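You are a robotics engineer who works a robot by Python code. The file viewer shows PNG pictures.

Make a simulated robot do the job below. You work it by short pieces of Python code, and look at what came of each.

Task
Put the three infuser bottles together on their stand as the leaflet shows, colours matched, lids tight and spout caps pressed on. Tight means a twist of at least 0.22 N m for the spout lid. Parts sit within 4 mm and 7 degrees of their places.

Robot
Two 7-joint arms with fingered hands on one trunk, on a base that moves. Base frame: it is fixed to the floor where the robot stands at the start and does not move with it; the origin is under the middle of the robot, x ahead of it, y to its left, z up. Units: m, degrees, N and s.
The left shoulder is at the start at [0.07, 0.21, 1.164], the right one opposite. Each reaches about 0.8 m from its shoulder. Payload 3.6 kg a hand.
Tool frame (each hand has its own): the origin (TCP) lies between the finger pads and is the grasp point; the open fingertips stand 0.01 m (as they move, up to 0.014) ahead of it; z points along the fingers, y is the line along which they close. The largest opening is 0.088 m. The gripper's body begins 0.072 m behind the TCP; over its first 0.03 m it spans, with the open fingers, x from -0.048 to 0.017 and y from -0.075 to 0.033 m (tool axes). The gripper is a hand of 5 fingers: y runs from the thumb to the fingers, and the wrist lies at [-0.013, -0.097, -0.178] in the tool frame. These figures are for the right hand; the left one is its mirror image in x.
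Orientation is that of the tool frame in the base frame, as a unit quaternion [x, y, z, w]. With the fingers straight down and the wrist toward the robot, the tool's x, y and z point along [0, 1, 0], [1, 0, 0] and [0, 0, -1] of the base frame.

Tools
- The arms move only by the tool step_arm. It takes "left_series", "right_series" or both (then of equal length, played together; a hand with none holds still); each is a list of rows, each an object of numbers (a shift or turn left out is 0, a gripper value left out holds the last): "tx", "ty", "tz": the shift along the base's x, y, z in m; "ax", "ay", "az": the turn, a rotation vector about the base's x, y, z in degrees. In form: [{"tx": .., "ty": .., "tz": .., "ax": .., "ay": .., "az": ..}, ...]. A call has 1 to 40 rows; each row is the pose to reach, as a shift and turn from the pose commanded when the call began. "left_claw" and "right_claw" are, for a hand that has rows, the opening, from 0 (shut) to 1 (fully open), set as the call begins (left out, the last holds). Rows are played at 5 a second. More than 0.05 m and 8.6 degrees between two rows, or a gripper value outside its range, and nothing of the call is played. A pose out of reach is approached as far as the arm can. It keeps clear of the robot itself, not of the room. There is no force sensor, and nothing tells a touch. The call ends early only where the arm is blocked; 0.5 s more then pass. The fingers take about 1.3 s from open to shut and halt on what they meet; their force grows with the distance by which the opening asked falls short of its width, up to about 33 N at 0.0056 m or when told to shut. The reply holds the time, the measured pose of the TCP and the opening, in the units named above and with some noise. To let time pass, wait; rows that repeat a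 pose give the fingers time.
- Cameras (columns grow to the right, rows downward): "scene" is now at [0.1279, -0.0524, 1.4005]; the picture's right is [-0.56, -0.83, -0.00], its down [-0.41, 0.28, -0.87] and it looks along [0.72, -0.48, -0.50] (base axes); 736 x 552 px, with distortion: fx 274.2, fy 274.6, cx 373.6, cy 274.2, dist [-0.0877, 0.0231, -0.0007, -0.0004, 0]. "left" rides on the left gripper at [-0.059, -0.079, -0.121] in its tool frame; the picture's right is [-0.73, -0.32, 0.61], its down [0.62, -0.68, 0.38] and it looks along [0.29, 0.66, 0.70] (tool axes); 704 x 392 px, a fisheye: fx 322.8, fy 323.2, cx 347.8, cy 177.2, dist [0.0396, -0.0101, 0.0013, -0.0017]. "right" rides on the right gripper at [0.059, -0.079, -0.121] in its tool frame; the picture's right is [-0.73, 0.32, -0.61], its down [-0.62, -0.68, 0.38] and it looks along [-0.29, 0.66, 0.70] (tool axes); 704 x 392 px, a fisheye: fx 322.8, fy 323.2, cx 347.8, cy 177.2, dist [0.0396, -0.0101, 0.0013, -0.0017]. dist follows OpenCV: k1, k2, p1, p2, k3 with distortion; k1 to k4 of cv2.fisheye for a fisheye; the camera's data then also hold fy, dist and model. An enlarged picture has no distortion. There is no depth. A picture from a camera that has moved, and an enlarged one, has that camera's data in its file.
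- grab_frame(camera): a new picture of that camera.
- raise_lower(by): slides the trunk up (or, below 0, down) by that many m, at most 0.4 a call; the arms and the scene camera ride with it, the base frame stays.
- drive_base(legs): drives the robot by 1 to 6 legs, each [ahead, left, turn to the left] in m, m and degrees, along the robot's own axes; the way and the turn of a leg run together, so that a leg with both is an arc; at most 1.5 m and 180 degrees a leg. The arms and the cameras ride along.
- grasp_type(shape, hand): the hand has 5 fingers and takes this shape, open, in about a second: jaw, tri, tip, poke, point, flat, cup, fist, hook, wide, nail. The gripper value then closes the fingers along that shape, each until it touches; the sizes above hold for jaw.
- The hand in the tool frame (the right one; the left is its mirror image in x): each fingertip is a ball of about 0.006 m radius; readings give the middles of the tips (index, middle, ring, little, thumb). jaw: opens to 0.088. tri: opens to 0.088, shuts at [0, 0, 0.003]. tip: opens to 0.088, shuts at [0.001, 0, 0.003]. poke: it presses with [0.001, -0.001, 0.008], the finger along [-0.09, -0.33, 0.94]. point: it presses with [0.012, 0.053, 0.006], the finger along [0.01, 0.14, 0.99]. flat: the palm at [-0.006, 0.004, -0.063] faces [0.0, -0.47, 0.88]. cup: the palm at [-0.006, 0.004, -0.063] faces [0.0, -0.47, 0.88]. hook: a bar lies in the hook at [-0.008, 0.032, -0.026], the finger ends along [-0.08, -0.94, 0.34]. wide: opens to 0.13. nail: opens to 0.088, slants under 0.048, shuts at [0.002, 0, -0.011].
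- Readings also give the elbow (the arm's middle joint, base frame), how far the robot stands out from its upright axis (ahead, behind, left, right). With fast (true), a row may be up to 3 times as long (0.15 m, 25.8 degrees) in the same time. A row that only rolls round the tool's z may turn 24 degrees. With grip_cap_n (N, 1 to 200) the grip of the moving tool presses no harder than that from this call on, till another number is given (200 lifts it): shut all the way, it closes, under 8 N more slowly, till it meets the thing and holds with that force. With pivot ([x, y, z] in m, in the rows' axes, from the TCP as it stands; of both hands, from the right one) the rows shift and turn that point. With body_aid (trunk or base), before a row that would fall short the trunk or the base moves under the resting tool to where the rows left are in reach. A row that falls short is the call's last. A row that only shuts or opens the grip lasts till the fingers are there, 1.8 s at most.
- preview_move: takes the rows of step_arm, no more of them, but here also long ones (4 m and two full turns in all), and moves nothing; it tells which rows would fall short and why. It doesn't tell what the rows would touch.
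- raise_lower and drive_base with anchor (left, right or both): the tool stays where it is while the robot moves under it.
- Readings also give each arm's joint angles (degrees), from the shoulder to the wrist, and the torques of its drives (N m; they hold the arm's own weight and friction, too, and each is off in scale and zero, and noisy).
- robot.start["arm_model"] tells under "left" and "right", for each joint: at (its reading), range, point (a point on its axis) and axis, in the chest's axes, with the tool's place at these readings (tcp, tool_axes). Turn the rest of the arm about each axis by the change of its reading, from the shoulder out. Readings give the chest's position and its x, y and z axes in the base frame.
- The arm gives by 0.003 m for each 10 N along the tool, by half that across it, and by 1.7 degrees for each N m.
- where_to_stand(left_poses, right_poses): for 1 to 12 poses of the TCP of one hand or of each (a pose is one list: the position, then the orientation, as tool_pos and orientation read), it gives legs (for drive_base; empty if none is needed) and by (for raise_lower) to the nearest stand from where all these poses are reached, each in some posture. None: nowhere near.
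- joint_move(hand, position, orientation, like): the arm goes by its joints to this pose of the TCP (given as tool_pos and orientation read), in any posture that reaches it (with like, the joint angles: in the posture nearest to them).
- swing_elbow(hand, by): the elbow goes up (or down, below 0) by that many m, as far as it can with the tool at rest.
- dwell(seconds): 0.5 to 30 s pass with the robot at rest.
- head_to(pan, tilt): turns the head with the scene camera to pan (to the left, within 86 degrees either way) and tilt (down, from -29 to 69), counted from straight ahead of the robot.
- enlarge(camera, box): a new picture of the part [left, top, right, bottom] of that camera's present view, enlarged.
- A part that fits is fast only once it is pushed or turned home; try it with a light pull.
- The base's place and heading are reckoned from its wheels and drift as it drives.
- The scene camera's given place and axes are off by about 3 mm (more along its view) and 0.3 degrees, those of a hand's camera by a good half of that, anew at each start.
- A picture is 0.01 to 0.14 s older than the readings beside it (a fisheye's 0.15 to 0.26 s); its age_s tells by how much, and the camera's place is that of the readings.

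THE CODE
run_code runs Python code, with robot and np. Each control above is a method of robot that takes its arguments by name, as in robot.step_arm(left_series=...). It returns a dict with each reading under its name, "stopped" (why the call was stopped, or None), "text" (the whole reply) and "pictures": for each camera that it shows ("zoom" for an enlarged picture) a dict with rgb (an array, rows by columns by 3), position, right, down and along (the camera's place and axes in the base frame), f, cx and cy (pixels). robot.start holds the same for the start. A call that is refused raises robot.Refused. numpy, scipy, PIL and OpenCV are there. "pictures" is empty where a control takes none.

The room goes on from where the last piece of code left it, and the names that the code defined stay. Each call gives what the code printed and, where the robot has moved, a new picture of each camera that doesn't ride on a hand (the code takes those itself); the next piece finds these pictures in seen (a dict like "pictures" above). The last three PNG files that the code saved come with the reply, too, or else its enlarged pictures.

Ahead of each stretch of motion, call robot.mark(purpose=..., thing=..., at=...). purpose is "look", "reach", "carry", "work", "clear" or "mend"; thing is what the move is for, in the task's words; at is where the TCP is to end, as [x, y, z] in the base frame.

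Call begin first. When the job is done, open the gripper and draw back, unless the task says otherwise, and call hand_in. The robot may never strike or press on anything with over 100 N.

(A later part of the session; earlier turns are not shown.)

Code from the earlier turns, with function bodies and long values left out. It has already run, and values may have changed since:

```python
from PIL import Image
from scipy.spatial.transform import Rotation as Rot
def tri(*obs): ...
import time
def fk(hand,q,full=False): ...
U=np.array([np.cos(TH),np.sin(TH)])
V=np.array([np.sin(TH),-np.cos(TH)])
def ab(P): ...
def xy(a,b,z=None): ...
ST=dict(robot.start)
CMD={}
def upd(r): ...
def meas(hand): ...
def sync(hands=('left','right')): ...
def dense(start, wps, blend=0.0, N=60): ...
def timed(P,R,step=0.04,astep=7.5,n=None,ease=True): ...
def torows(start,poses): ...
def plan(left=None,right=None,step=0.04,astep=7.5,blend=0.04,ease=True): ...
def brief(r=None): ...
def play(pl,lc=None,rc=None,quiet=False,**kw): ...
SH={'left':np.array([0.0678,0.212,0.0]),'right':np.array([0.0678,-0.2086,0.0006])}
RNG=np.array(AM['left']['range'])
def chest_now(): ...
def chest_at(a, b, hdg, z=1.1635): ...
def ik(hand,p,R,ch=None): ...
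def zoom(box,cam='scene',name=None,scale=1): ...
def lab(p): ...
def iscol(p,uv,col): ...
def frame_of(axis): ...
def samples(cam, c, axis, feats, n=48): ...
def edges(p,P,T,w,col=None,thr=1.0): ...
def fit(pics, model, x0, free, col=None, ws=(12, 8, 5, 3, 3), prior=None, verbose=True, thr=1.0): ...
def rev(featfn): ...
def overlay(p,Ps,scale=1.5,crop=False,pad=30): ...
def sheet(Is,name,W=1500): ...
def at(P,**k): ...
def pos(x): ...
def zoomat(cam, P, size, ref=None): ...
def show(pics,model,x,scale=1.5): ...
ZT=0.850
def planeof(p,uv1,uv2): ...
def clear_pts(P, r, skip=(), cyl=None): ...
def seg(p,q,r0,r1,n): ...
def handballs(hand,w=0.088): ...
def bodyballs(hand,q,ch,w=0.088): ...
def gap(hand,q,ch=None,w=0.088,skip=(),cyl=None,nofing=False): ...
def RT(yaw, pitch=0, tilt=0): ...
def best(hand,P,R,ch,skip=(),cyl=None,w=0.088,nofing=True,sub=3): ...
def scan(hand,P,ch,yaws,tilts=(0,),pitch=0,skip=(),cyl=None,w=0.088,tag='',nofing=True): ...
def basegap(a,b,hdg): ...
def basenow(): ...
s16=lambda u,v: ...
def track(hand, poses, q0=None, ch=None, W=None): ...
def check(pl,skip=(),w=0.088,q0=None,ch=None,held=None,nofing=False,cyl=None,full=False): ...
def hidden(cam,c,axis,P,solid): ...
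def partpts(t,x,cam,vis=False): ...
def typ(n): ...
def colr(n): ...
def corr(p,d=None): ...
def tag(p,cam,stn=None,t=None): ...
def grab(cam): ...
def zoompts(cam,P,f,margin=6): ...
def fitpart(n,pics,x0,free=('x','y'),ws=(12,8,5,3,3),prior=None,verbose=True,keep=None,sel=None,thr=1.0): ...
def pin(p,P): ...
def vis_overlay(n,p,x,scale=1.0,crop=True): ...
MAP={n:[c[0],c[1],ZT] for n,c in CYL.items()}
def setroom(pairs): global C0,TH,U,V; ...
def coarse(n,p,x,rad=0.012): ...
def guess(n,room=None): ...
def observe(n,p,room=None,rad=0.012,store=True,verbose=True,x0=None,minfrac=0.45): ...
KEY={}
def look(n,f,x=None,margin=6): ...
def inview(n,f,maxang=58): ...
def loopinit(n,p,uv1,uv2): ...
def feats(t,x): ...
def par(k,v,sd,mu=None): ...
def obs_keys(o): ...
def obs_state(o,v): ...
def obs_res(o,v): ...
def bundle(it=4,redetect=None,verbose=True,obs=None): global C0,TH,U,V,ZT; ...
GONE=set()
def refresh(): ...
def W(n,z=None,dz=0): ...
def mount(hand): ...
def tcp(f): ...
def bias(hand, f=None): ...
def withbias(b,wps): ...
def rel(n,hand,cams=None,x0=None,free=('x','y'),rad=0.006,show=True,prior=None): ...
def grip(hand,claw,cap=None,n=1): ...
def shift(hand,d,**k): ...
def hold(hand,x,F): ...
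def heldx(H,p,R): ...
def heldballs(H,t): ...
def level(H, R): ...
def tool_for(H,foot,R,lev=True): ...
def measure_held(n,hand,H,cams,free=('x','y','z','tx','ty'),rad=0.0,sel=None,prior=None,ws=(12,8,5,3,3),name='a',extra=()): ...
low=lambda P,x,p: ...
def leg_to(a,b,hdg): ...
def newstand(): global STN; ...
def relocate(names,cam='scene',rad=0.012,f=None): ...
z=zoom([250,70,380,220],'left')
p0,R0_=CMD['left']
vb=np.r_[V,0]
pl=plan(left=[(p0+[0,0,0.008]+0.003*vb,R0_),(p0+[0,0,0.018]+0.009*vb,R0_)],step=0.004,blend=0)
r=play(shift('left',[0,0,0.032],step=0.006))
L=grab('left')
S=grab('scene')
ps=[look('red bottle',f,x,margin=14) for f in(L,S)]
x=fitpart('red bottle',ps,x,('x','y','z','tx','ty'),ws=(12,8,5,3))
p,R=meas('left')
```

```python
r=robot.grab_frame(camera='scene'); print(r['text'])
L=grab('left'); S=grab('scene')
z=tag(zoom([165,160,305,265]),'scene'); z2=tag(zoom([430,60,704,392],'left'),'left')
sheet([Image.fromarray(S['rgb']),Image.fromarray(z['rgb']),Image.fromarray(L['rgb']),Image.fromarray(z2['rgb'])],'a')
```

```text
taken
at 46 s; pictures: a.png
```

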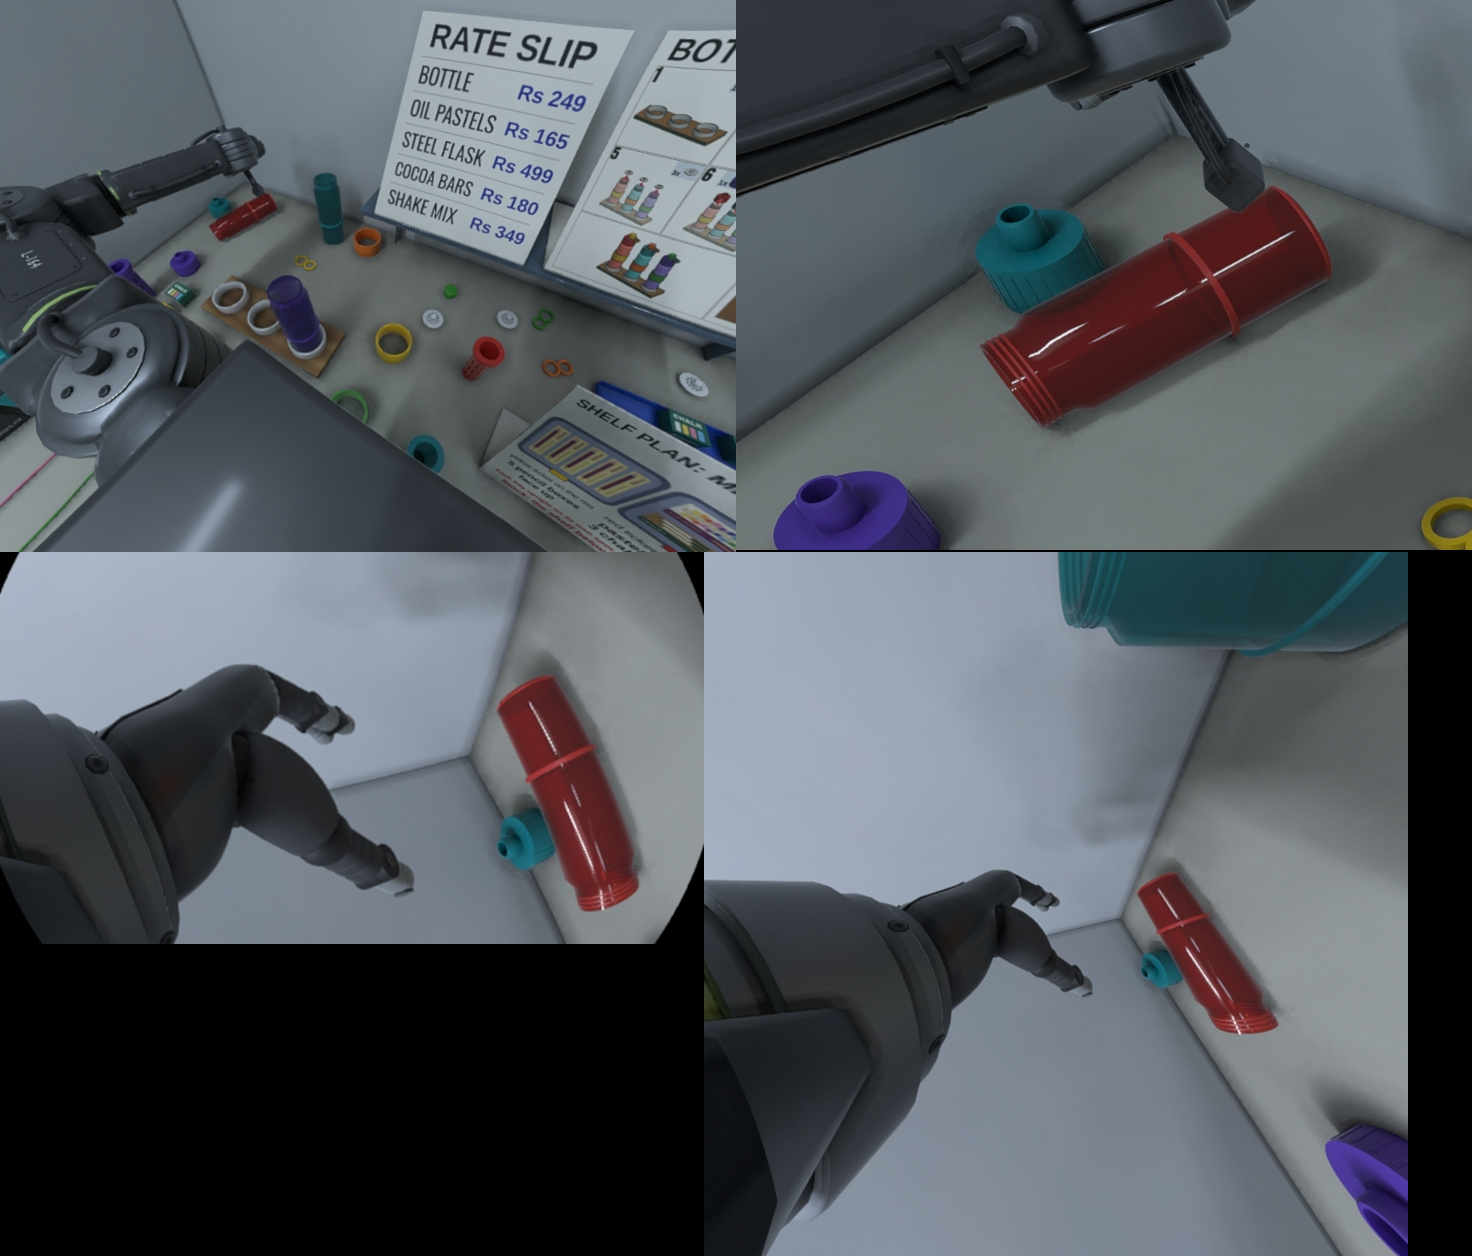

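```python
r=upd(robot.dwell(seconds=2)); sync(); brief()
L=grab('left'); S=grab('scene')
za=tag(zoom([195,180,300,255]),'scene'); time.sleep(1); zb=tag(zoom([195,180,300,255]),'scene'); zl=tag(zoom([480,100,670,380],'left'),'left')
print(np.abs(za['rgb'].astype(int)-zb['rgb']).mean())
sheet([Image.fromarray(p['rgb']) for p in(za,zb,zl,L)],'a')
```

```text
t 48.5 stopped=None
 left p [ 1.1589 -0.6017  1.0736] err(mm) [0. 0. 0.] aerr [0. 0. 0.] w 0.0807 q [96, 95, -101, 104, 26, -60, 19] elb [ 0.86 -0.33  1.21]
 right p [ 0.1803 -1.0558  1.1676] err(mm) [0. 0. 0.] aerr [0. 0. 0.] w 0.0875 q [50, 117, -36, 123, 103, -59, 18] elb [-0.06 -0.75  1.31]
0.8006752305665349
at 48 s; pictures: scene, a.png
```

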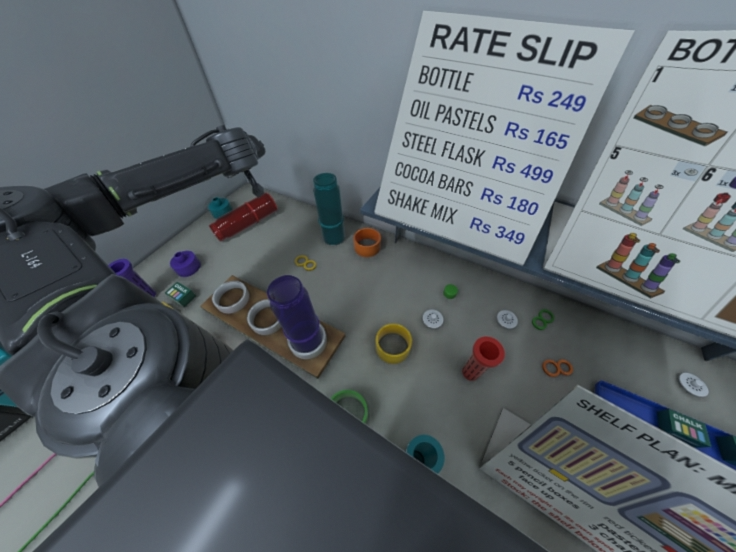

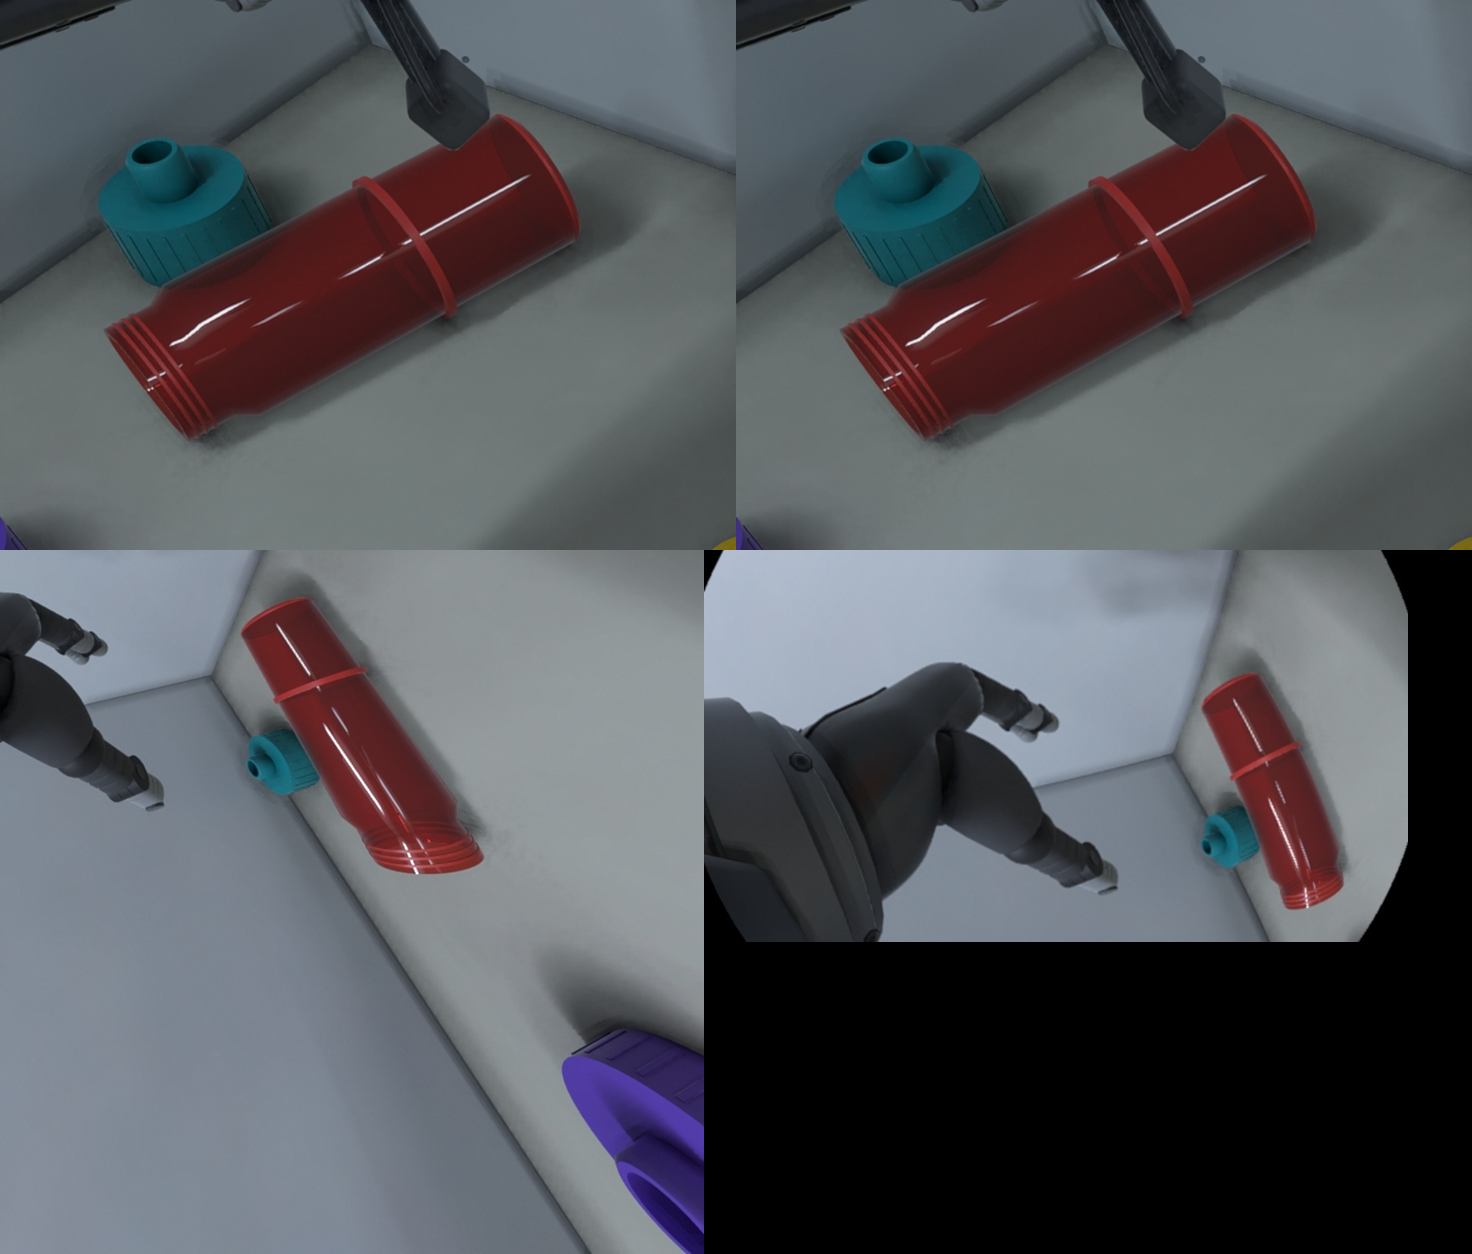

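```python
_partpts0=partpts
def axis_of(x):
    if 'az' in x: return np.array([np.cos(x['el'])*np.cos(x['az']),np.cos(x['el'])*np.sin(x['az']),np.sin(x['el'])])
    a=np.array([x.get('tx',0),x.get('ty',0),1.]); return a/np.linalg.norm(a)
def partpts(t,x,cam,vis=False):
    if 'az' not in x: return _partpts0(t,x,cam,vis)
    c=pos(x); axis=axis_of(x); f,sol=feats(t,x); P,T=samples(cam,c,axis,f)
    return (P,T,~hidden(cam,c,axis,P,sol)) if vis else (P,T)
foot=tri((za,(540,175)),(zl,(275,618-550)))[0]; mouth=tri((za,(148,385)),(zl,(425,862-550)))[0]; print(ab(foot),ab(mouth),np.linalg.norm(foot-mouth))
d=mouth-foot; x0=dict(x=foot[0],y=foot[1],z=foot[2],az=np.arctan2(d[1],d[0]),el=np.arcsin(d[2]/np.linalg.norm(d)))
xb=fitpart('red bottle',[za,zl],x0,('x','y','z','az','el'),ws=(20,14,8,5,3)); AX=axis_of(xb); FOOT=pos(xb)
print('foot',ab(FOOT),'mouth',ab(FOOT+0.197*AX),'el',np.degrees(xb['el']),'heading of axis',np.degrees(np.arctan2(AX[:2]@U,AX[:2]@V)))
xl=coarse('teal lid',za,guess('teal lid'),0.015); xl=fitpart('teal lid',[za,zl],xl); print(ab(pos(xl)),MAP['teal lid'])
sheet([vis_overlay('red bottle',p,xb) for p in(za,zl)]+[vis_overlay('teal lid',p,xl) for p in(za,zl)],'a')
print(ST['chest position'],basenow(),ab(np.array(ST['chest position'])+chest_now()[1]@SH['left']))
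```

```text
[0.4041 0.5442 0.8932] [0.4631 0.3588 0.8883] 0.19469920299365537
red bottle    x=1.2526(0.64) y=-0.6401(0.27) z=0.8817(0.60) az=1.9510(8.16) el=0.0439(7.02) | n 186 in 145 med 0.46
foot [0.4164 0.552  0.8817] mouth [0.4593 0.3599 0.8904] el 2.514086266032202 heading of axis 167.42353650615817
teal lid      x=1.3238(0.11) y=-0.4834(0.08) | n 207 in 163 med 0.56
[0.5636 0.4627 0.8507] [np.float64(0.5554318696581263), np.float64(0.45954957681137093), np.float64(0.8506921500585678)]
[0.3716, -0.5206, 1.2157] (np.float64(-0.2443), np.float64(-0.0432), np.float64(-5.16)) [-0.0384  0.0427  1.2156]
at 48 s; pictures: a.png
```

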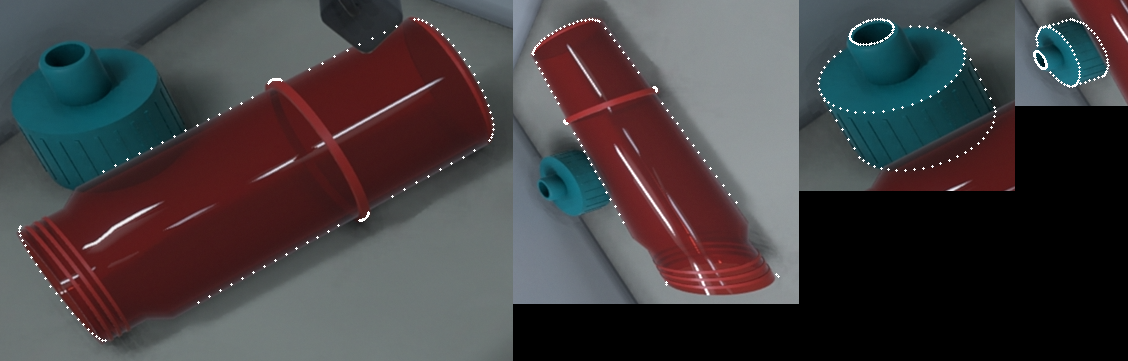

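```python
MAP['teal lid2']=[*ab(pos(xl))[:2],ZT]; KEY['teal lid']='teal lid2'; MAP['teal lid'][:2]=MAP['teal lid2'][:2]; GONE|={'teal lid2','red bottle'}
def typ(n): return 'ring' if n.startswith('ring') else 'disc' if n.startswith('disc') else n.split()[1].rstrip('0123456789@')
refresh()
CAPS={'lying bottle':(ab(FOOT+0.02*AX),ab(FOOT+0.177*AX),0.036)}
_clear0=clear_pts
def clear_pts(P,r,skip=(),cyl=None):
    best=_clear0(P,r,skip,cyl)
    for n,(p,q,rr) in CAPS.items():
        if n in skip: continue
        v=q-p; k=np.clip((P-p)@v/(v@v),0,1); d=np.linalg.norm(P-p-np.outer(k,v),axis=1)-rr-r; i=d.argmin()
        if d[i]<best[0]: best=(float(d[i]),n,int(i))
    return best
SHAPE={'left':'tri','right':'jaw'}
def handballs(hand,w=0.088):
    y=w/2+0.006; B=[];N=[]; sh=SHAPE[hand]; nf={'jaw':4,'wide':4,'tri':2}.get(sh,1)
    def add(n,b): B.append(b);N.extend([n]*len(b))
    for i,(x,dz) in enumerate(((0.006,0),(-0.008,0),(-0.023,-0.002),(-0.036,-0.015))):
        if i<nf:
            m=(x*1.02,0.25*0.05+0.75*y+0.004,-0.035+dz/2); add('finger',seg((x,y,0.003+dz),m,0.0065,0.009,4)); add('finger',seg(m,(x*1.02,0.02,-0.08),0.009,0.012,4))
        else:
            add('fold',seg((x,0.02,-0.08),(x,0.026,-0.035),0.011,0.009,4)); add('fold',seg((x,0.026,-0.035),(x*0.88,-0.005,-0.044),0.009,0.007,4))
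    add('thumb',seg((0,-y,0.003),(0,-0.5*y-0.02,-0.045),0.0065,0.011,5)); add('thumb',seg((0,-0.5*y-0.02,-0.05),(0,-0.05,-0.1),0.014,0.022,4))
    for x in(-0.028,-0.002): add('palm',seg((x,0.005,-0.088),(x,-0.05,-0.125),0.02,0.024,4))
    add('wrist',seg((-0.013,-0.055,-0.125),(-0.013,-0.097,-0.178),0.034,0.047,4))
    add('cam',seg((0.062,-0.087,-0.13),(0.03,-0.085,-0.15),0.022,0.014,3))
    B=np.vstack(B)
    if hand=='left': B[:,0]*=-1
    return B,N
def gap(hand,q,ch=None,w=0.088,skip=(),cyl=None,nofing=False):
    # things in skip are left out for fingers and thumb only
    X,N=bodyballs(hand,q,ch or chest_now(),w); P=ab(X[:,:3]); f=np.array([n in('finger','thumb') for n in N]); N=np.array(N)
    g,n,i=clear_pts(P[~f],X[~f,3],[s[1:] for s in skip if s[0]=='!'],cyl); out=(g,n,N[~f][i])
    if not nofing:
        g,n,i=clear_pts(P[f],X[f,3],[s.lstrip('!') for s in skip],cyl)
        if g<out[0]: out=(g,n,N[f][i])
    return out
def fine(hand,ps,start=None,k=3):
    pts=[start or CMD[hand]]+list(ps); out=[]
    for (p0,r0),(p1,r1) in zip(pts[:-1],pts[1:]):
        for t in np.arange(1,k+1)/k: out.append((p0+(p1-p0)*t,Rot.from_rotvec((r1*r0.inv()).as_rotvec()*t)*r0))
    return out
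def check(pl,skip=(),w=0.088,q0=None,ch=None,held=None,hskip=(),start=None,full=False,quiet=False):
    res={'gap':9,'miss':0,'margin':99}
    for hd,ps0 in pl.items():
        ps=fine(hd,ps0,(start or {}).get(hd) or (ps0[0] if q0 else None),2); ww=w[hd] if isinstance(w,dict) else w
        tr=track(hd,ps,q0.get(hd) if q0 else None,ch); G=[gap(hd,q,ch,ww,skip) for q,e in tr]; i=int(np.argmin([g[0] for g in G]))
        M=[np.minimum(q-RNG[:,0],RNG[:,1]-q) for q,e in tr]; j=int(np.argmin([m.min() for m in M]))
        c=ch or chest_now(); E=fk(hd,tr[-1][0],True)[2][3]@c[1].T+c[0]; miss=max(e for q,e in tr)
        s='%s rows %d gap %.0f mm %s/%s row %d | margin %.0f j%d row %d | miss %.4f | end q %s elbow %s'%(hd,len(ps0),G[i][0]*1000,G[i][1],G[i][2],i//2,M[j].min(),M[j].argmin()+1,j//2,miss,np.round(tr[-1][0]).astype(int).tolist(),np.round(ab(E),2))
        res['gap']=min(res['gap'],G[i][0]); res['miss']=max(res['miss'],miss); res['margin']=min(res['margin'],M[j].min())
        if held and hd in held:
            hb=held[hd]; Hh=[clear_pts(ab(R.apply(hb[:,:3])+p),hb[:,3],hskip) for p,R in ps]; i=int(np.argmin([g[0] for g in Hh])); s+=' | held gap %.0f %s row %d'%(Hh[i][0]*1000,Hh[i][1],i//2); res['gap']=min(res['gap'],Hh[i][0])
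        if not quiet: print(s)
        if full:
            for g,(q,e) in list(zip(G,tr))[1::2]: print('   ',np.round(q).astype(int).tolist(),'%.0f %s/%s'%(g[0]*1000,g[1],g[2]))
        res[hd]=tr[-1][0]
    return res
def go(pl,mingap=0.008,lc=None,rc=None,kw=None,quiet=False,**k):
    c=check(pl,**k)
    assert c['gap']>=mingap,'too close: not played'
    assert c['miss']<0.002,'out of reach: not played'
    a={hd+'_series':torows(CMD[hd],ps[:40]) for hd,ps in pl.items()}; t=robot.preview_move(**a)['text']
    assert 'every row is in reach' in t,t
    r=play(pl,lc,rc,quiet=quiet,**(kw or {})); assert not r['stopped'],r['stopped']
    return r
def still(da=0,db=0,dz=0,dh=0,hands=('left','right'),skip=()):
    # clearance of the arms as they ride with base or trunk
    a0,b0,h0=basenow(); z0=ST['chest position'][2]; g=[]
    for t in np.linspace(0,1,9):
        for hd in hands: g.append((*gap(hd,ST[hd+'_joint angles'],chest_at(a0+t*da,b0+t*db,h0+t*dh,z0+t*dz),0.088,skip),hd,t))
    m=min(g,key=lambda x:x[0]); print('riding gap %.0f'%(m[0]*1000),m[1:]); return m[0]
SHAPE['left']='jaw'
hd_=np.degrees(np.arctan2(AX[:2]@U,AX[:2]@V))-90
Rg=RT(hd_,0,30); Gp=FOOT+0.128*AX
pl=plan(left=[(xy(0.40,0.42,1.04),RT(40,0,-10)),(Gp+Rg.apply([0,0,-0.075]),Rg)],blend=0.03); c=check(pl,full=True)
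c2=check({'left':timed(*dense((Gp+Rg.apply([0,0,-0.075]),Rg),[(Gp,Rg)]),0.02)},q0=c,skip=('lying bottle',))
H=dict(c=Rg.inv().apply(FOOT-Gp),ax=Rg.inv().apply(AX))
for yaw in(0,-20,-40):
    e=tool_for(H,xy(0.30,0.50,ZT+0.012),RT(yaw,0,-58))
    wps=[(Gp+[0,0,0.05],Rg),(xy(0.40,0.43,1.03),RT((hd_+yaw)/2,0,-15)),(e[0]+[0,0,0.03],e[1]),e]
    c3=check({'left':timed(*dense((Gp,Rg),wps,0.03),0.03)},q0=c2,skip=('!lying bottle',),held={'left':heldballs(H,'bottle')},hskip=('lying bottle','table'),w=0.065)
```

```text
left rows 16 gap 29 mm lying bottle/finger row 15 | margin 14 j6 row 6 | miss 0.0001 | end q [101, 105, -118, 82, 55, -34, 93] elbow [0.27 0.02 1.19]
    [96, 95, -101, 102, 28, -61, 21] 93 wallB/finger
    [97, 95, -100, 101, 32, -63, 24] 98 wallB/finger
    [98, 95, -100, 99, 36, -64, 27] 104 wallB/finger
    [98, 95, -100, 96, 41, -65, 29] 110 wallB/finger
    [99, 95, -99, 94, 45, -66, 32] 118 wallB/finger
    [100, 95, -99, 91, 50, -66, 34] 121 lying bottle/finger
    [100, 95, -99, 88, 55, -67, 36] 114 lying bottle/finger
    [100, 96, -99, 86, 58, -66, 39] 106 lying bottle/finger
    [100, 98, -101, 85, 59, -62, 45] 96 lying bottle/finger
    [100, 100, -103, 85, 60, -57, 52] 85 lying bottle/finger
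    [99, 101, -105, 85, 60, -53, 59] 73 lying bottle/finger
    [99, 103, -108, 84, 59, -48, 66] 62 lying bottle/finger
    [99, 104, -111, 84, 59, -43, 74] 50 lying bottle/finger
    [100, 105, -114, 83, 57, -39, 82] 39 lying bottle/finger
    [100, 105, -117, 82, 56, -35, 89] 32 lying bottle/finger
    [101, 105, -118, 82, 55, -34, 93] 29 lying bottle/finger
left rows 6 gap 7 mm lying bottle/palm row 5 | margin 12 j3 row 5 | miss 0.0000 | end q [98, 91, -135, 71, 46, -21, 118] elbow [0.27 0.09 1.2 ]
left rows 19 gap 12 mm teal bottle/palm row 18 | margin 12 j6 row 16 | miss 0.0000 | end q [96, 80, -118, 101, 16, -67, 36] elbow [0.25 0.15 1.21] | held gap 56 teal lid row 0
left rows 21 gap 25 mm teal bottle/finger row 19 | margin 15 j3 row 0 | miss 0.0001 | end q [95, 90, -117, 104, 10, -44, 26] elbow [0.26 0.1  1.2 ] | held gap 56 teal lid row 0
left rows 23 gap 34 mm table/finger row 0 | margin 15 j3 row 0 | miss 0.0001 | end q [102, 97, -122, 100, 18, -17, 5] elbow [0.27 0.06 1.2 ] | held gap 56 teal lid row 0
at 48 s; pictures: none, as the robot has not moved
```

```python
Rg=RT(hd_,0,27)
robot.mark(purpose='mend',thing='red bottle',at=Gp.tolist())
upd(robot.grasp_type(shape='jaw',hand='left')); sync()
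r=go(plan(left=[(xy(0.40,0.42,1.04),RT(40,0,-10)),(Gp+Rg.apply([0,0,-0.07]),Rg)],blend=0.03),lc=1.0)
F={c:grab(c) for c in('left','scene')}; ps=[look('red bottle',F[c],xb) for c in F]
xb=fitpart('red bottle',ps,xb,('x','y','z','az','el'),ws=(16,10,5,3)); AX=axis_of(xb); FOOT=pos(xb)
print('foot',ab(FOOT),'mouth',ab(FOOT+0.197*AX),'el',np.degrees(xb['el']),'heading of axis',np.degrees(np.arctan2(AX[:2]@U,AX[:2]@V)))
sheet([Image.fromarray(F['left']['rgb'])]+[vis_overlay('red bottle',p,xb) for p in ps],'a'); print(bias('left',F['left']))
```

```text
left rows 16 gap 27 mm lying bottle/finger row 15 | margin 14 j6 row 6 | miss 0.0001 | end q [99, 103, -117, 81, 55, -36, 92] elbow [0.27 0.03 1.2 ]
t 53.4 stopped=None
 left p [ 1.1931 -0.4925  0.9512] err(mm) [-0.3 -0.6  1.5] aerr [ 0.2 -0.1  0.1] w 0.0819 q [98, 103, -116, 81, 56, -36, 92] elb [ 0.83 -0.29  1.19]
 right p [ 0.1803 -1.055   1.1682] err(mm) [0.  0.8 0.6] aerr [0. 0. 0.] w 0.0875 q [49, 118, -35, 123, 104, -59, 18] elb [-0.06 -0.75  1.31]
red bottle    x=1.2462(0.32) y=-0.6405(0.14) z=0.8840(0.28) az=1.9028(4.46) el=0.0404(3.67) | n 153 in 92 med 0.86
foot [0.4109 0.5487 0.884 ] mouth [0.463  0.3589 0.892 ] el 2.314744184987018 heading of axis 164.66433730760588
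(array([ 0.0013, -0.0003, -0.0001]), Rotation.from_matrix(array([[ 1.    , -0.0007, -0.0011],
                            [ 0.0007,  1.    ,  0.0027],
                            [ 0.0011, -0.0027,  1.    ]])))
at 55 s; pictures: scene, a.png
```

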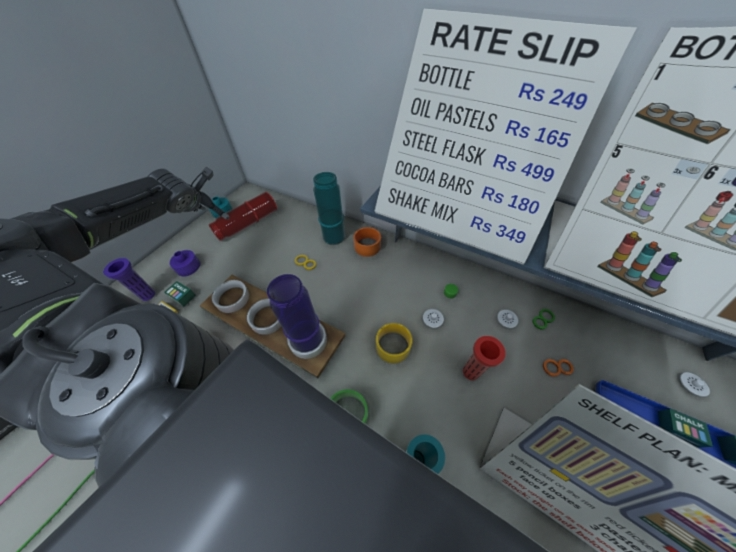

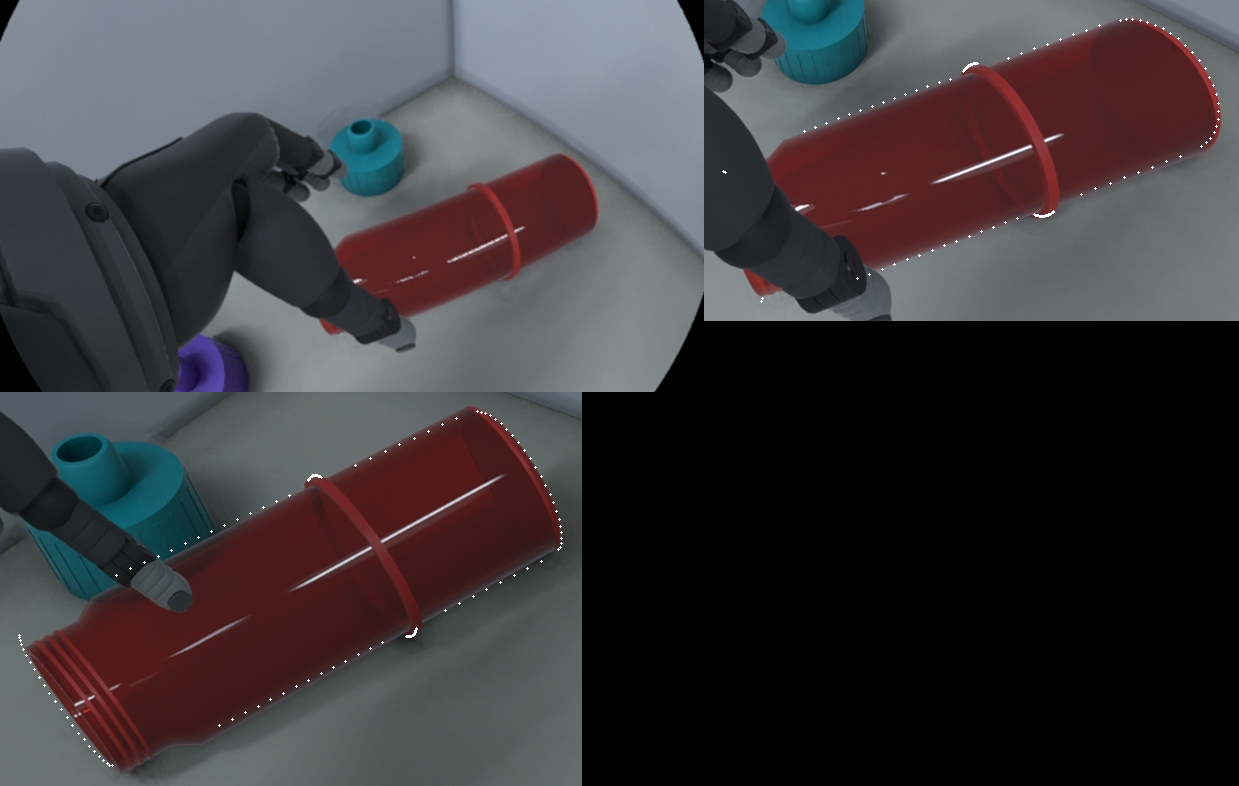

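```python
for i in range(4):
    F={c:grab(c) for c in('left','scene')}; ps=[look('red bottle',F[c],xb) for c in F]
    xb=fitpart('red bottle',ps,xb,('x','y','z','az','el'),ws=(12,8,5,3),verbose=False); AX=axis_of(xb); FOOT=pos(xb)
    print('foot',ab(FOOT),'grip',ab(FOOT+0.128*AX),'el %.1f'%np.degrees(xb['el']),'heading %.1f'%np.degrees(np.arctan2(AX[:2]@U,AX[:2]@V)),xb['_in'],xb['_n'])
sheet([vis_overlay('red bottle',p,xb) for p in ps],'a')
```

```text
foot [0.4105 0.5486 0.8837] grip [0.4452 0.4255 0.8892] el 2.5 heading 164.3 98 156
foot [0.4104 0.5484 0.8844] grip [0.4453 0.4253 0.8889] el 2.0 heading 164.2 95 155
foot [0.4108 0.5488 0.884 ] grip [0.4448 0.4254 0.8892] el 2.3 heading 164.6 94 157
foot [0.4107 0.5487 0.8842] grip [0.445  0.4255 0.889 ] el 2.2 heading 164.5 92 155
at 65 s; pictures: a.png
```

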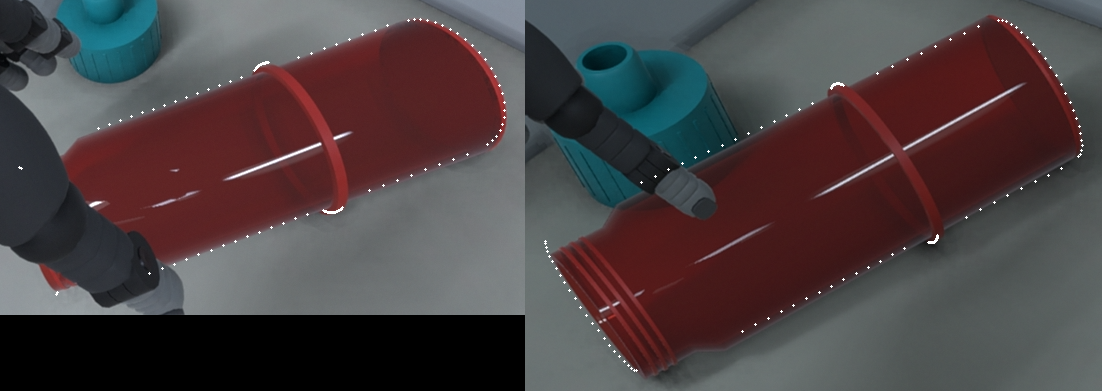

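```python
def multifit(n,ps,x0,free,jit,k=10,ws=(14,9,5,3,3),seed=0,**kw):
    rng=np.random.default_rng(seed); out=[]
    for i in range(k):
        x=dict(x0)
        if i:
            for key,s in jit.items(): x[key]=x[key]+rng.normal()*s
        out.append(fitpart(n,ps,x,free,ws=ws,verbose=False,**kw))
    out.sort(key=lambda x:-x['_in']); print([x['_in'] for x in out],out[0]['_n'],round(out[0]['_med'],2)); return out[0]
xb=multifit('red bottle',ps,{**xb,'el':-0.02,'z':0.887},('x','y','z','az','el'),dict(x=0.002,y=0.002,z=0.002,az=0.02,el=0.025)); AX=axis_of(xb); FOOT=pos(xb)
print('foot',ab(FOOT),'grip',ab(FOOT+0.128*AX),'el %.1f'%np.degrees(xb['el']),'heading %.1f'%np.degrees(np.arctan2(AX[:2]@U,AX[:2]@V)))
sheet([vis_overlay('red bottle',p,xb) for p in ps],'a')
```

```text
[92, 92, 91, 90, 89, 89, 89, 89, 88, 87] 149 0.61
foot [0.4111 0.5488 0.8841] grip [0.4448 0.4254 0.889 ] el 2.2 heading 164.7
at 65 s; pictures: a.png
```

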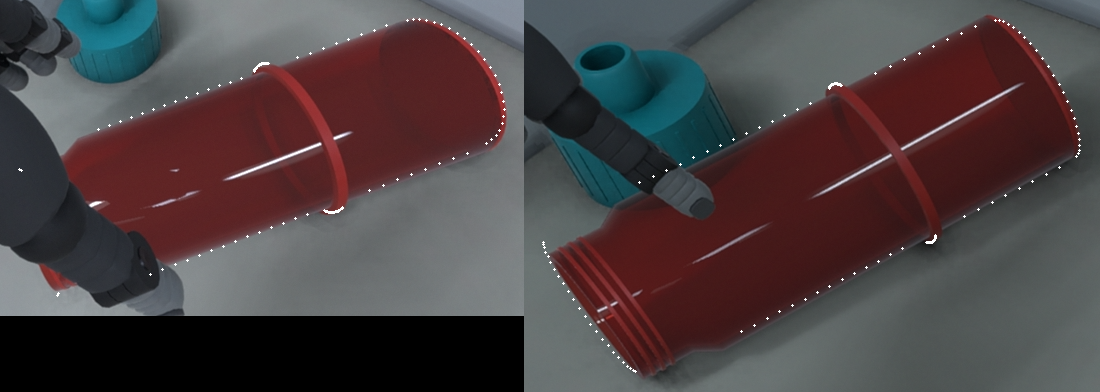

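```python
F={c:grab(c) for c in('left','scene')}
for c,ns in(('left',['teal lid']),('scene',['purple lid','yellow loop','ringR','orange sleeve','yellow sleeve','teal bottle'])):
    for n in ns:
        p=look(n,F[c]); x=observe(n,p,store=False,rad=0.006,verbose=False); x2=fitpart(n,[p],{**x,'z':MAP[n][2]},verbose=False,ws=(5,3)); print(c,n,'free z',np.round((ab(pos(x))-MAP[n][:3])*1000,1),'on table',np.round((ab(pos(x2))-MAP[n][:3])*1000,1),x['_in'],x['_n'])
for p in ps:
    x=multifit('red bottle',[p],xb,('x','y','z','az','el'),dict(x=0.002,y=0.002,z=0.002,az=0.02,el=0.025),k=6); A_=axis_of(x); print(p['_cam'],ab(pos(x)),ab(pos(x)+0.128*A_),np.degrees(x['el']))
print(ST['robot x, y, heading'],ST['chest axes'],F['scene']['_raw'][0])
```

```text
left teal lid free z [-1.5 -1.6 -0.3] on table [-1.7 -1.7  0. ] 67 89
scene purple lid free z [-0.6  0.1  0.4] on table [-0.1  0.2  0. ] 96 115
scene yellow loop free z [-2.1 -0.7 -0.8] on table [-2.6 -1.1  0. ] 138 144
scene ringR free z [-0.1  0.1  0. ] on table [-0.1  0.1  0. ] 91 95
scene orange sleeve free z [-0.2 -0.1  0. ] on table [-0.2 -0.1  0. ] 84 100
scene yellow sleeve free z [-0.1 -0.2  0.5] on table [-0.  0.  0.] 85 106
scene teal bottle free z [-1.1 -1.3  0.9] on table [-0.2 -0.3  0. ] 109 116
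[67, 67, 66, 64, 64, 64] 69 0.25
left [0.4089 0.547  0.8879] [0.448  0.4253 0.8817] -2.774380457400135
[73, 70, 66, 66, 64, 63] 92 0.38
scene [0.4171 0.5525 0.8792] [0.4481 0.4285 0.8859] 3.010008538130341
[0.3713, -0.5217, -60.8] [[0.4878, -0.8729, -0.0008], [0.8729, 0.4878, -0.0005], [0.0009, -0.0004, 1.0]] [ 0.4627 -0.5995  1.4171]
at 72 s; pictures: 314_zoom.png, 315_zoom.png, 316_zoom.png
```

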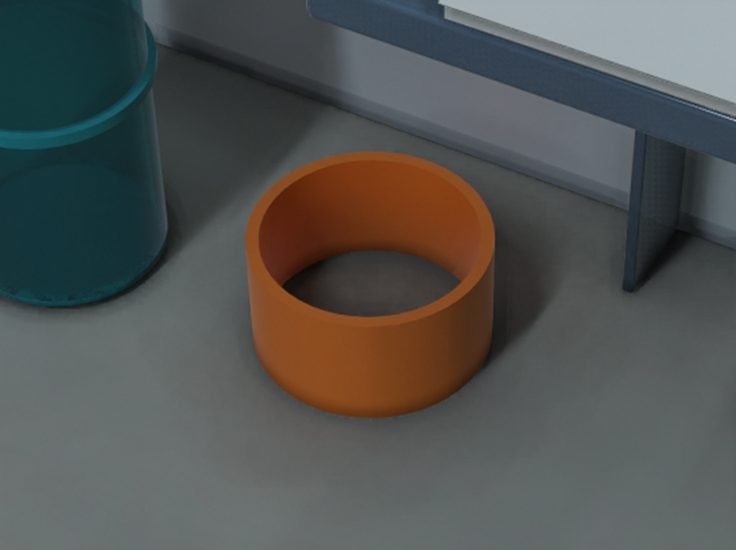

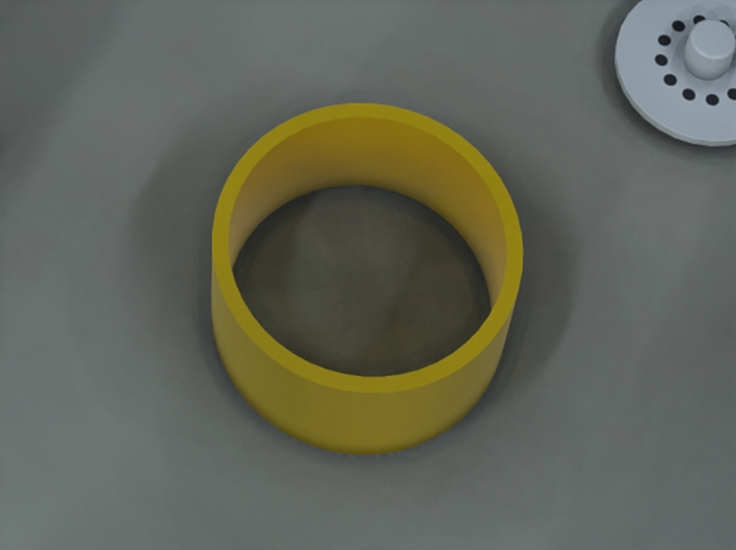

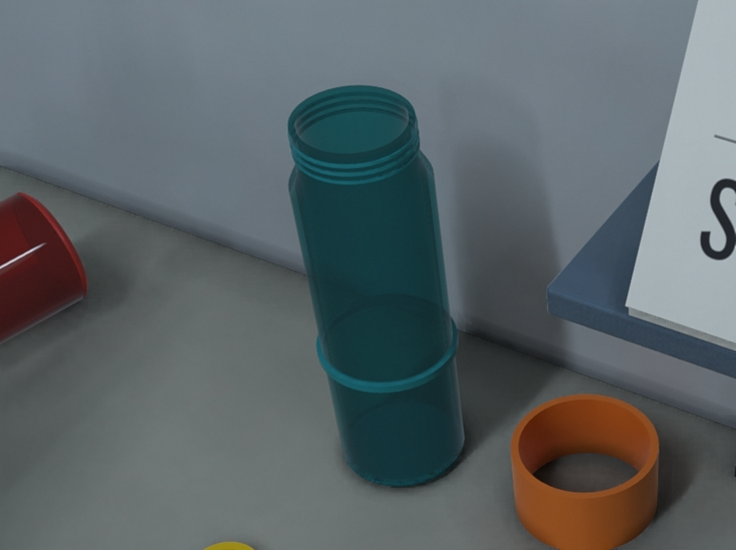

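```python
xb=multifit('red bottle',[ps[0]],xb,('x','y','z','az','el'),dict(x=0.002,y=0.002,z=0.002,az=0.02,el=0.025),k=6); AX=axis_of(xb); FOOT=pos(xb)
CAPS={'lying bottle':(ab(FOOT+0.02*AX),ab(FOOT+0.177*AX),0.034)}
hd_=np.degrees(np.arctan2(AX[:2]@U,AX[:2]@V))-90; Rg=RT(hd_,0,27); Gp=FOOT+0.126*AX; Gp[2]=ZT+0.036; print(hd_,ab(Gp))
b=bias('left',F['left'])
r=go(plan(left=withbias(b,[(Gp+Rg.apply([0,0,-0.04]),Rg),(Gp,Rg)]),step=0.02,blend=0.01),skip=('lying bottle',),mingap=0.006)
grip('left',0,15)
F={c:grab(c) for c in('left','scene')}; ps=[look('red bottle',F[c],xb) for c in F]
xb=multifit('red bottle',[ps[0]],xb,('x','y','z','az','el'),dict(x=0.002,y=0.002,z=0.002,az=0.02,el=0.025),k=6); AX=axis_of(xb); FOOT=pos(xb)
p,R=tcp(F['left']); H=dict(c=R.inv().apply(FOOT-p),ax=R.inv().apply(AX)); print(H, H['c']-H['ax']*(H['c']@H['ax']))
sheet([Image.fromarray(F['left']['rgb'])]+[vis_overlay('red bottle',p,xb) for p in ps],'a')
```

```text
[67, 67, 66, 64, 64, 64] 69 0.25
72.16315060750395 [0.4474 0.4272 0.8867]
left rows 5 gap 18 mm table/finger row 4 | margin 18 j3 row 4 | miss 0.0000 | end q [92, 90, -129, 67, 60, -18, 98] elbow [0.26 0.09 1.19]
t 75.9 stopped=None
 left p [ 1.2064 -0.5196  0.8895] err(mm) [-2.7  0.2  2.9] aerr [-0.1 -0.2 -0.2] w 0.0819 q [91, 91, -127, 68, 60, -18, 98] elb [ 0.87 -0.35  1.2 ]
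 right p [ 0.1805 -1.0553  1.1681] err(mm) [0.2 0.5 0.5] aerr [0. 0. 0.] w 0.0875 q [49, 118, -35, 123, 104, -59, 18] elb [-0.06 -0.75  1.31]
t 78.2 width 0.0639 tips [[-0.0053, 0.0374, 0.0045], [0.0101, 0.036, 0.0027], [0.0228, 0.0357, 0.0004], [0.0368, 0.0376, -0.0112], [-0.0013, -0.0337, 0.0024]] torq [5.27, -0.68, 5.34, -2.27, -0.17, 0.25, 0.0] None
[60, 59, 59, 59, 58, 58] 61 0.16
{'c': array([-0.1119,  0.0101,  0.0589]), 'ax': array([ 0.9096, -0.0557, -0.4118])} [0.0032 0.003  0.0067]
at 78 s; pictures: scene, a.png
```

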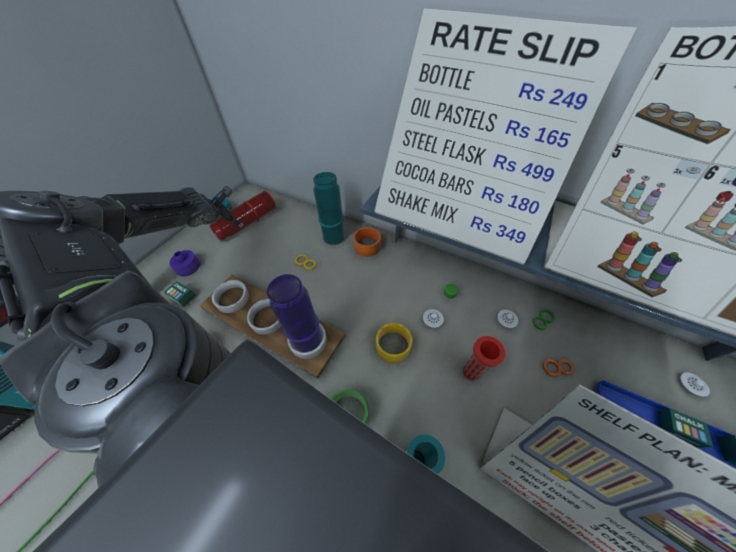

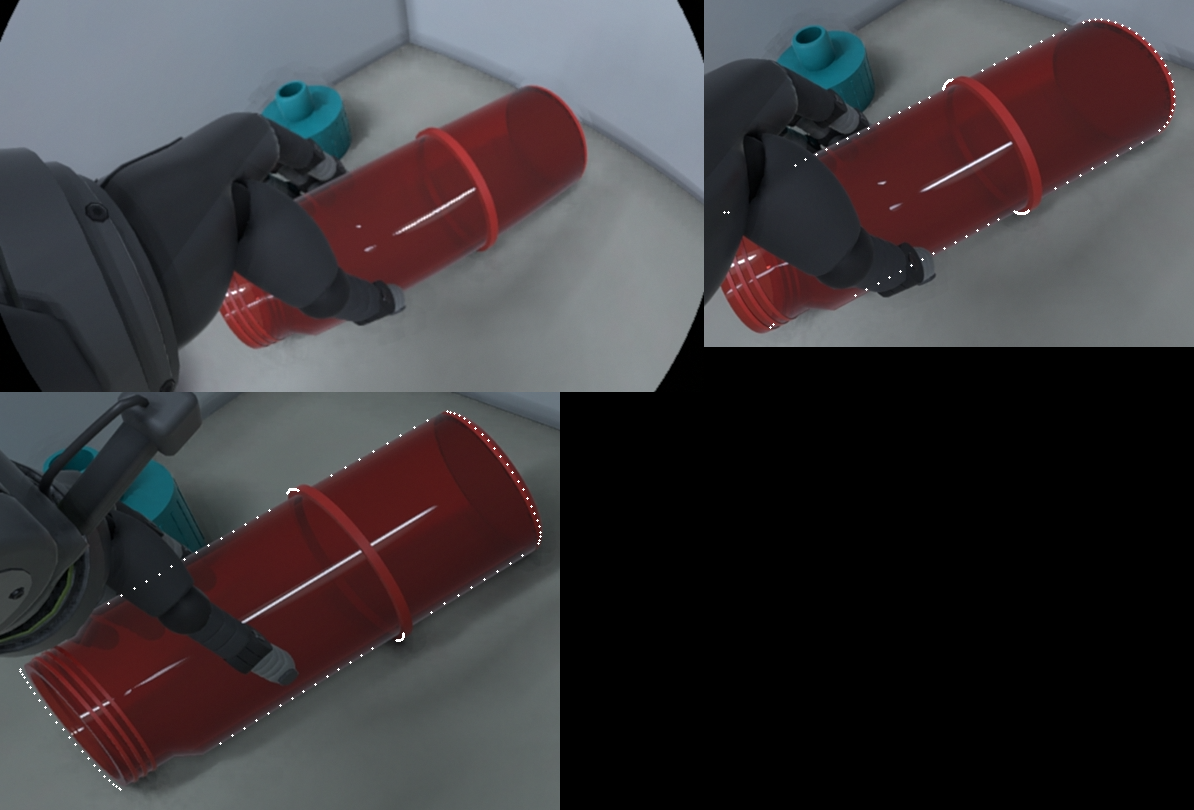

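```python
p0,R0_=CMD['left']; spot=xy(0.30,0.495,ZT)
e=tool_for(H,spot+[0,0,0.015],RT(-30,0,-62))
robot.mark(purpose='mend',thing='red bottle',at=e[0].tolist())
wps=[(p0+[0,0,0.05],R0_),(xy(0.40,0.43,1.03),RT(22,0,-17)),(e[0]+[0,0,0.025],e[1]),e]
r=go(plan(left=wps,blend=0.03,step=0.025,astep=6.5),skip=('!lying bottle',),held={'left':heldballs(H,'bottle')},hskip=('lying bottle','table'),w=0.065)
CAPS={}
x,H,F,ps=measure_held('red bottle','left',H,('left','scene'),ws=(16,10,5,3,3))
```

```text
left rows 25 gap 25 mm table/finger row 0 | margin 21 j3 row 0 | miss 0.0001 | end q [91, 95, -115, 108, -2, -38, 23] elbow [0.27 0.07 1.2 ] | held gap 49 teal lid row 0
t 83.9 stopped=None
 left p [ 1.1139 -0.6567  0.9924] err(mm) [-2.8 -0.3  0.1] aerr [ 0.   0.2 -0.2] w 0.0650 q [83, 96, -108, 109, -3, -38, 24] elb [ 0.86 -0.33  1.2 ]
 right p [ 0.1802 -1.0554  1.168 ] err(mm) [-0.1  0.4  0.4] aerr [0. 0. 0.] w 0.0875 q [49, 118, -35, 123, 104, -59, 18] elb [-0.06 -0.75  1.31]
red bottle    x=1.1262(0.17) y=-0.6538(0.12) z=0.8652(0.14) tx=-0.0478(1.61) ty=-0.0053(1.11) | n 142 in 128 med 0.31
  held: foot in tool axes [-110.1    6.    63.2] tilt deg (tool x,y) [50.84 -3.18] | room [0.3043 0.4919 0.8652] lean [-2.74 -0.3 ]
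at 84 s; pictures: scene, a.png
```

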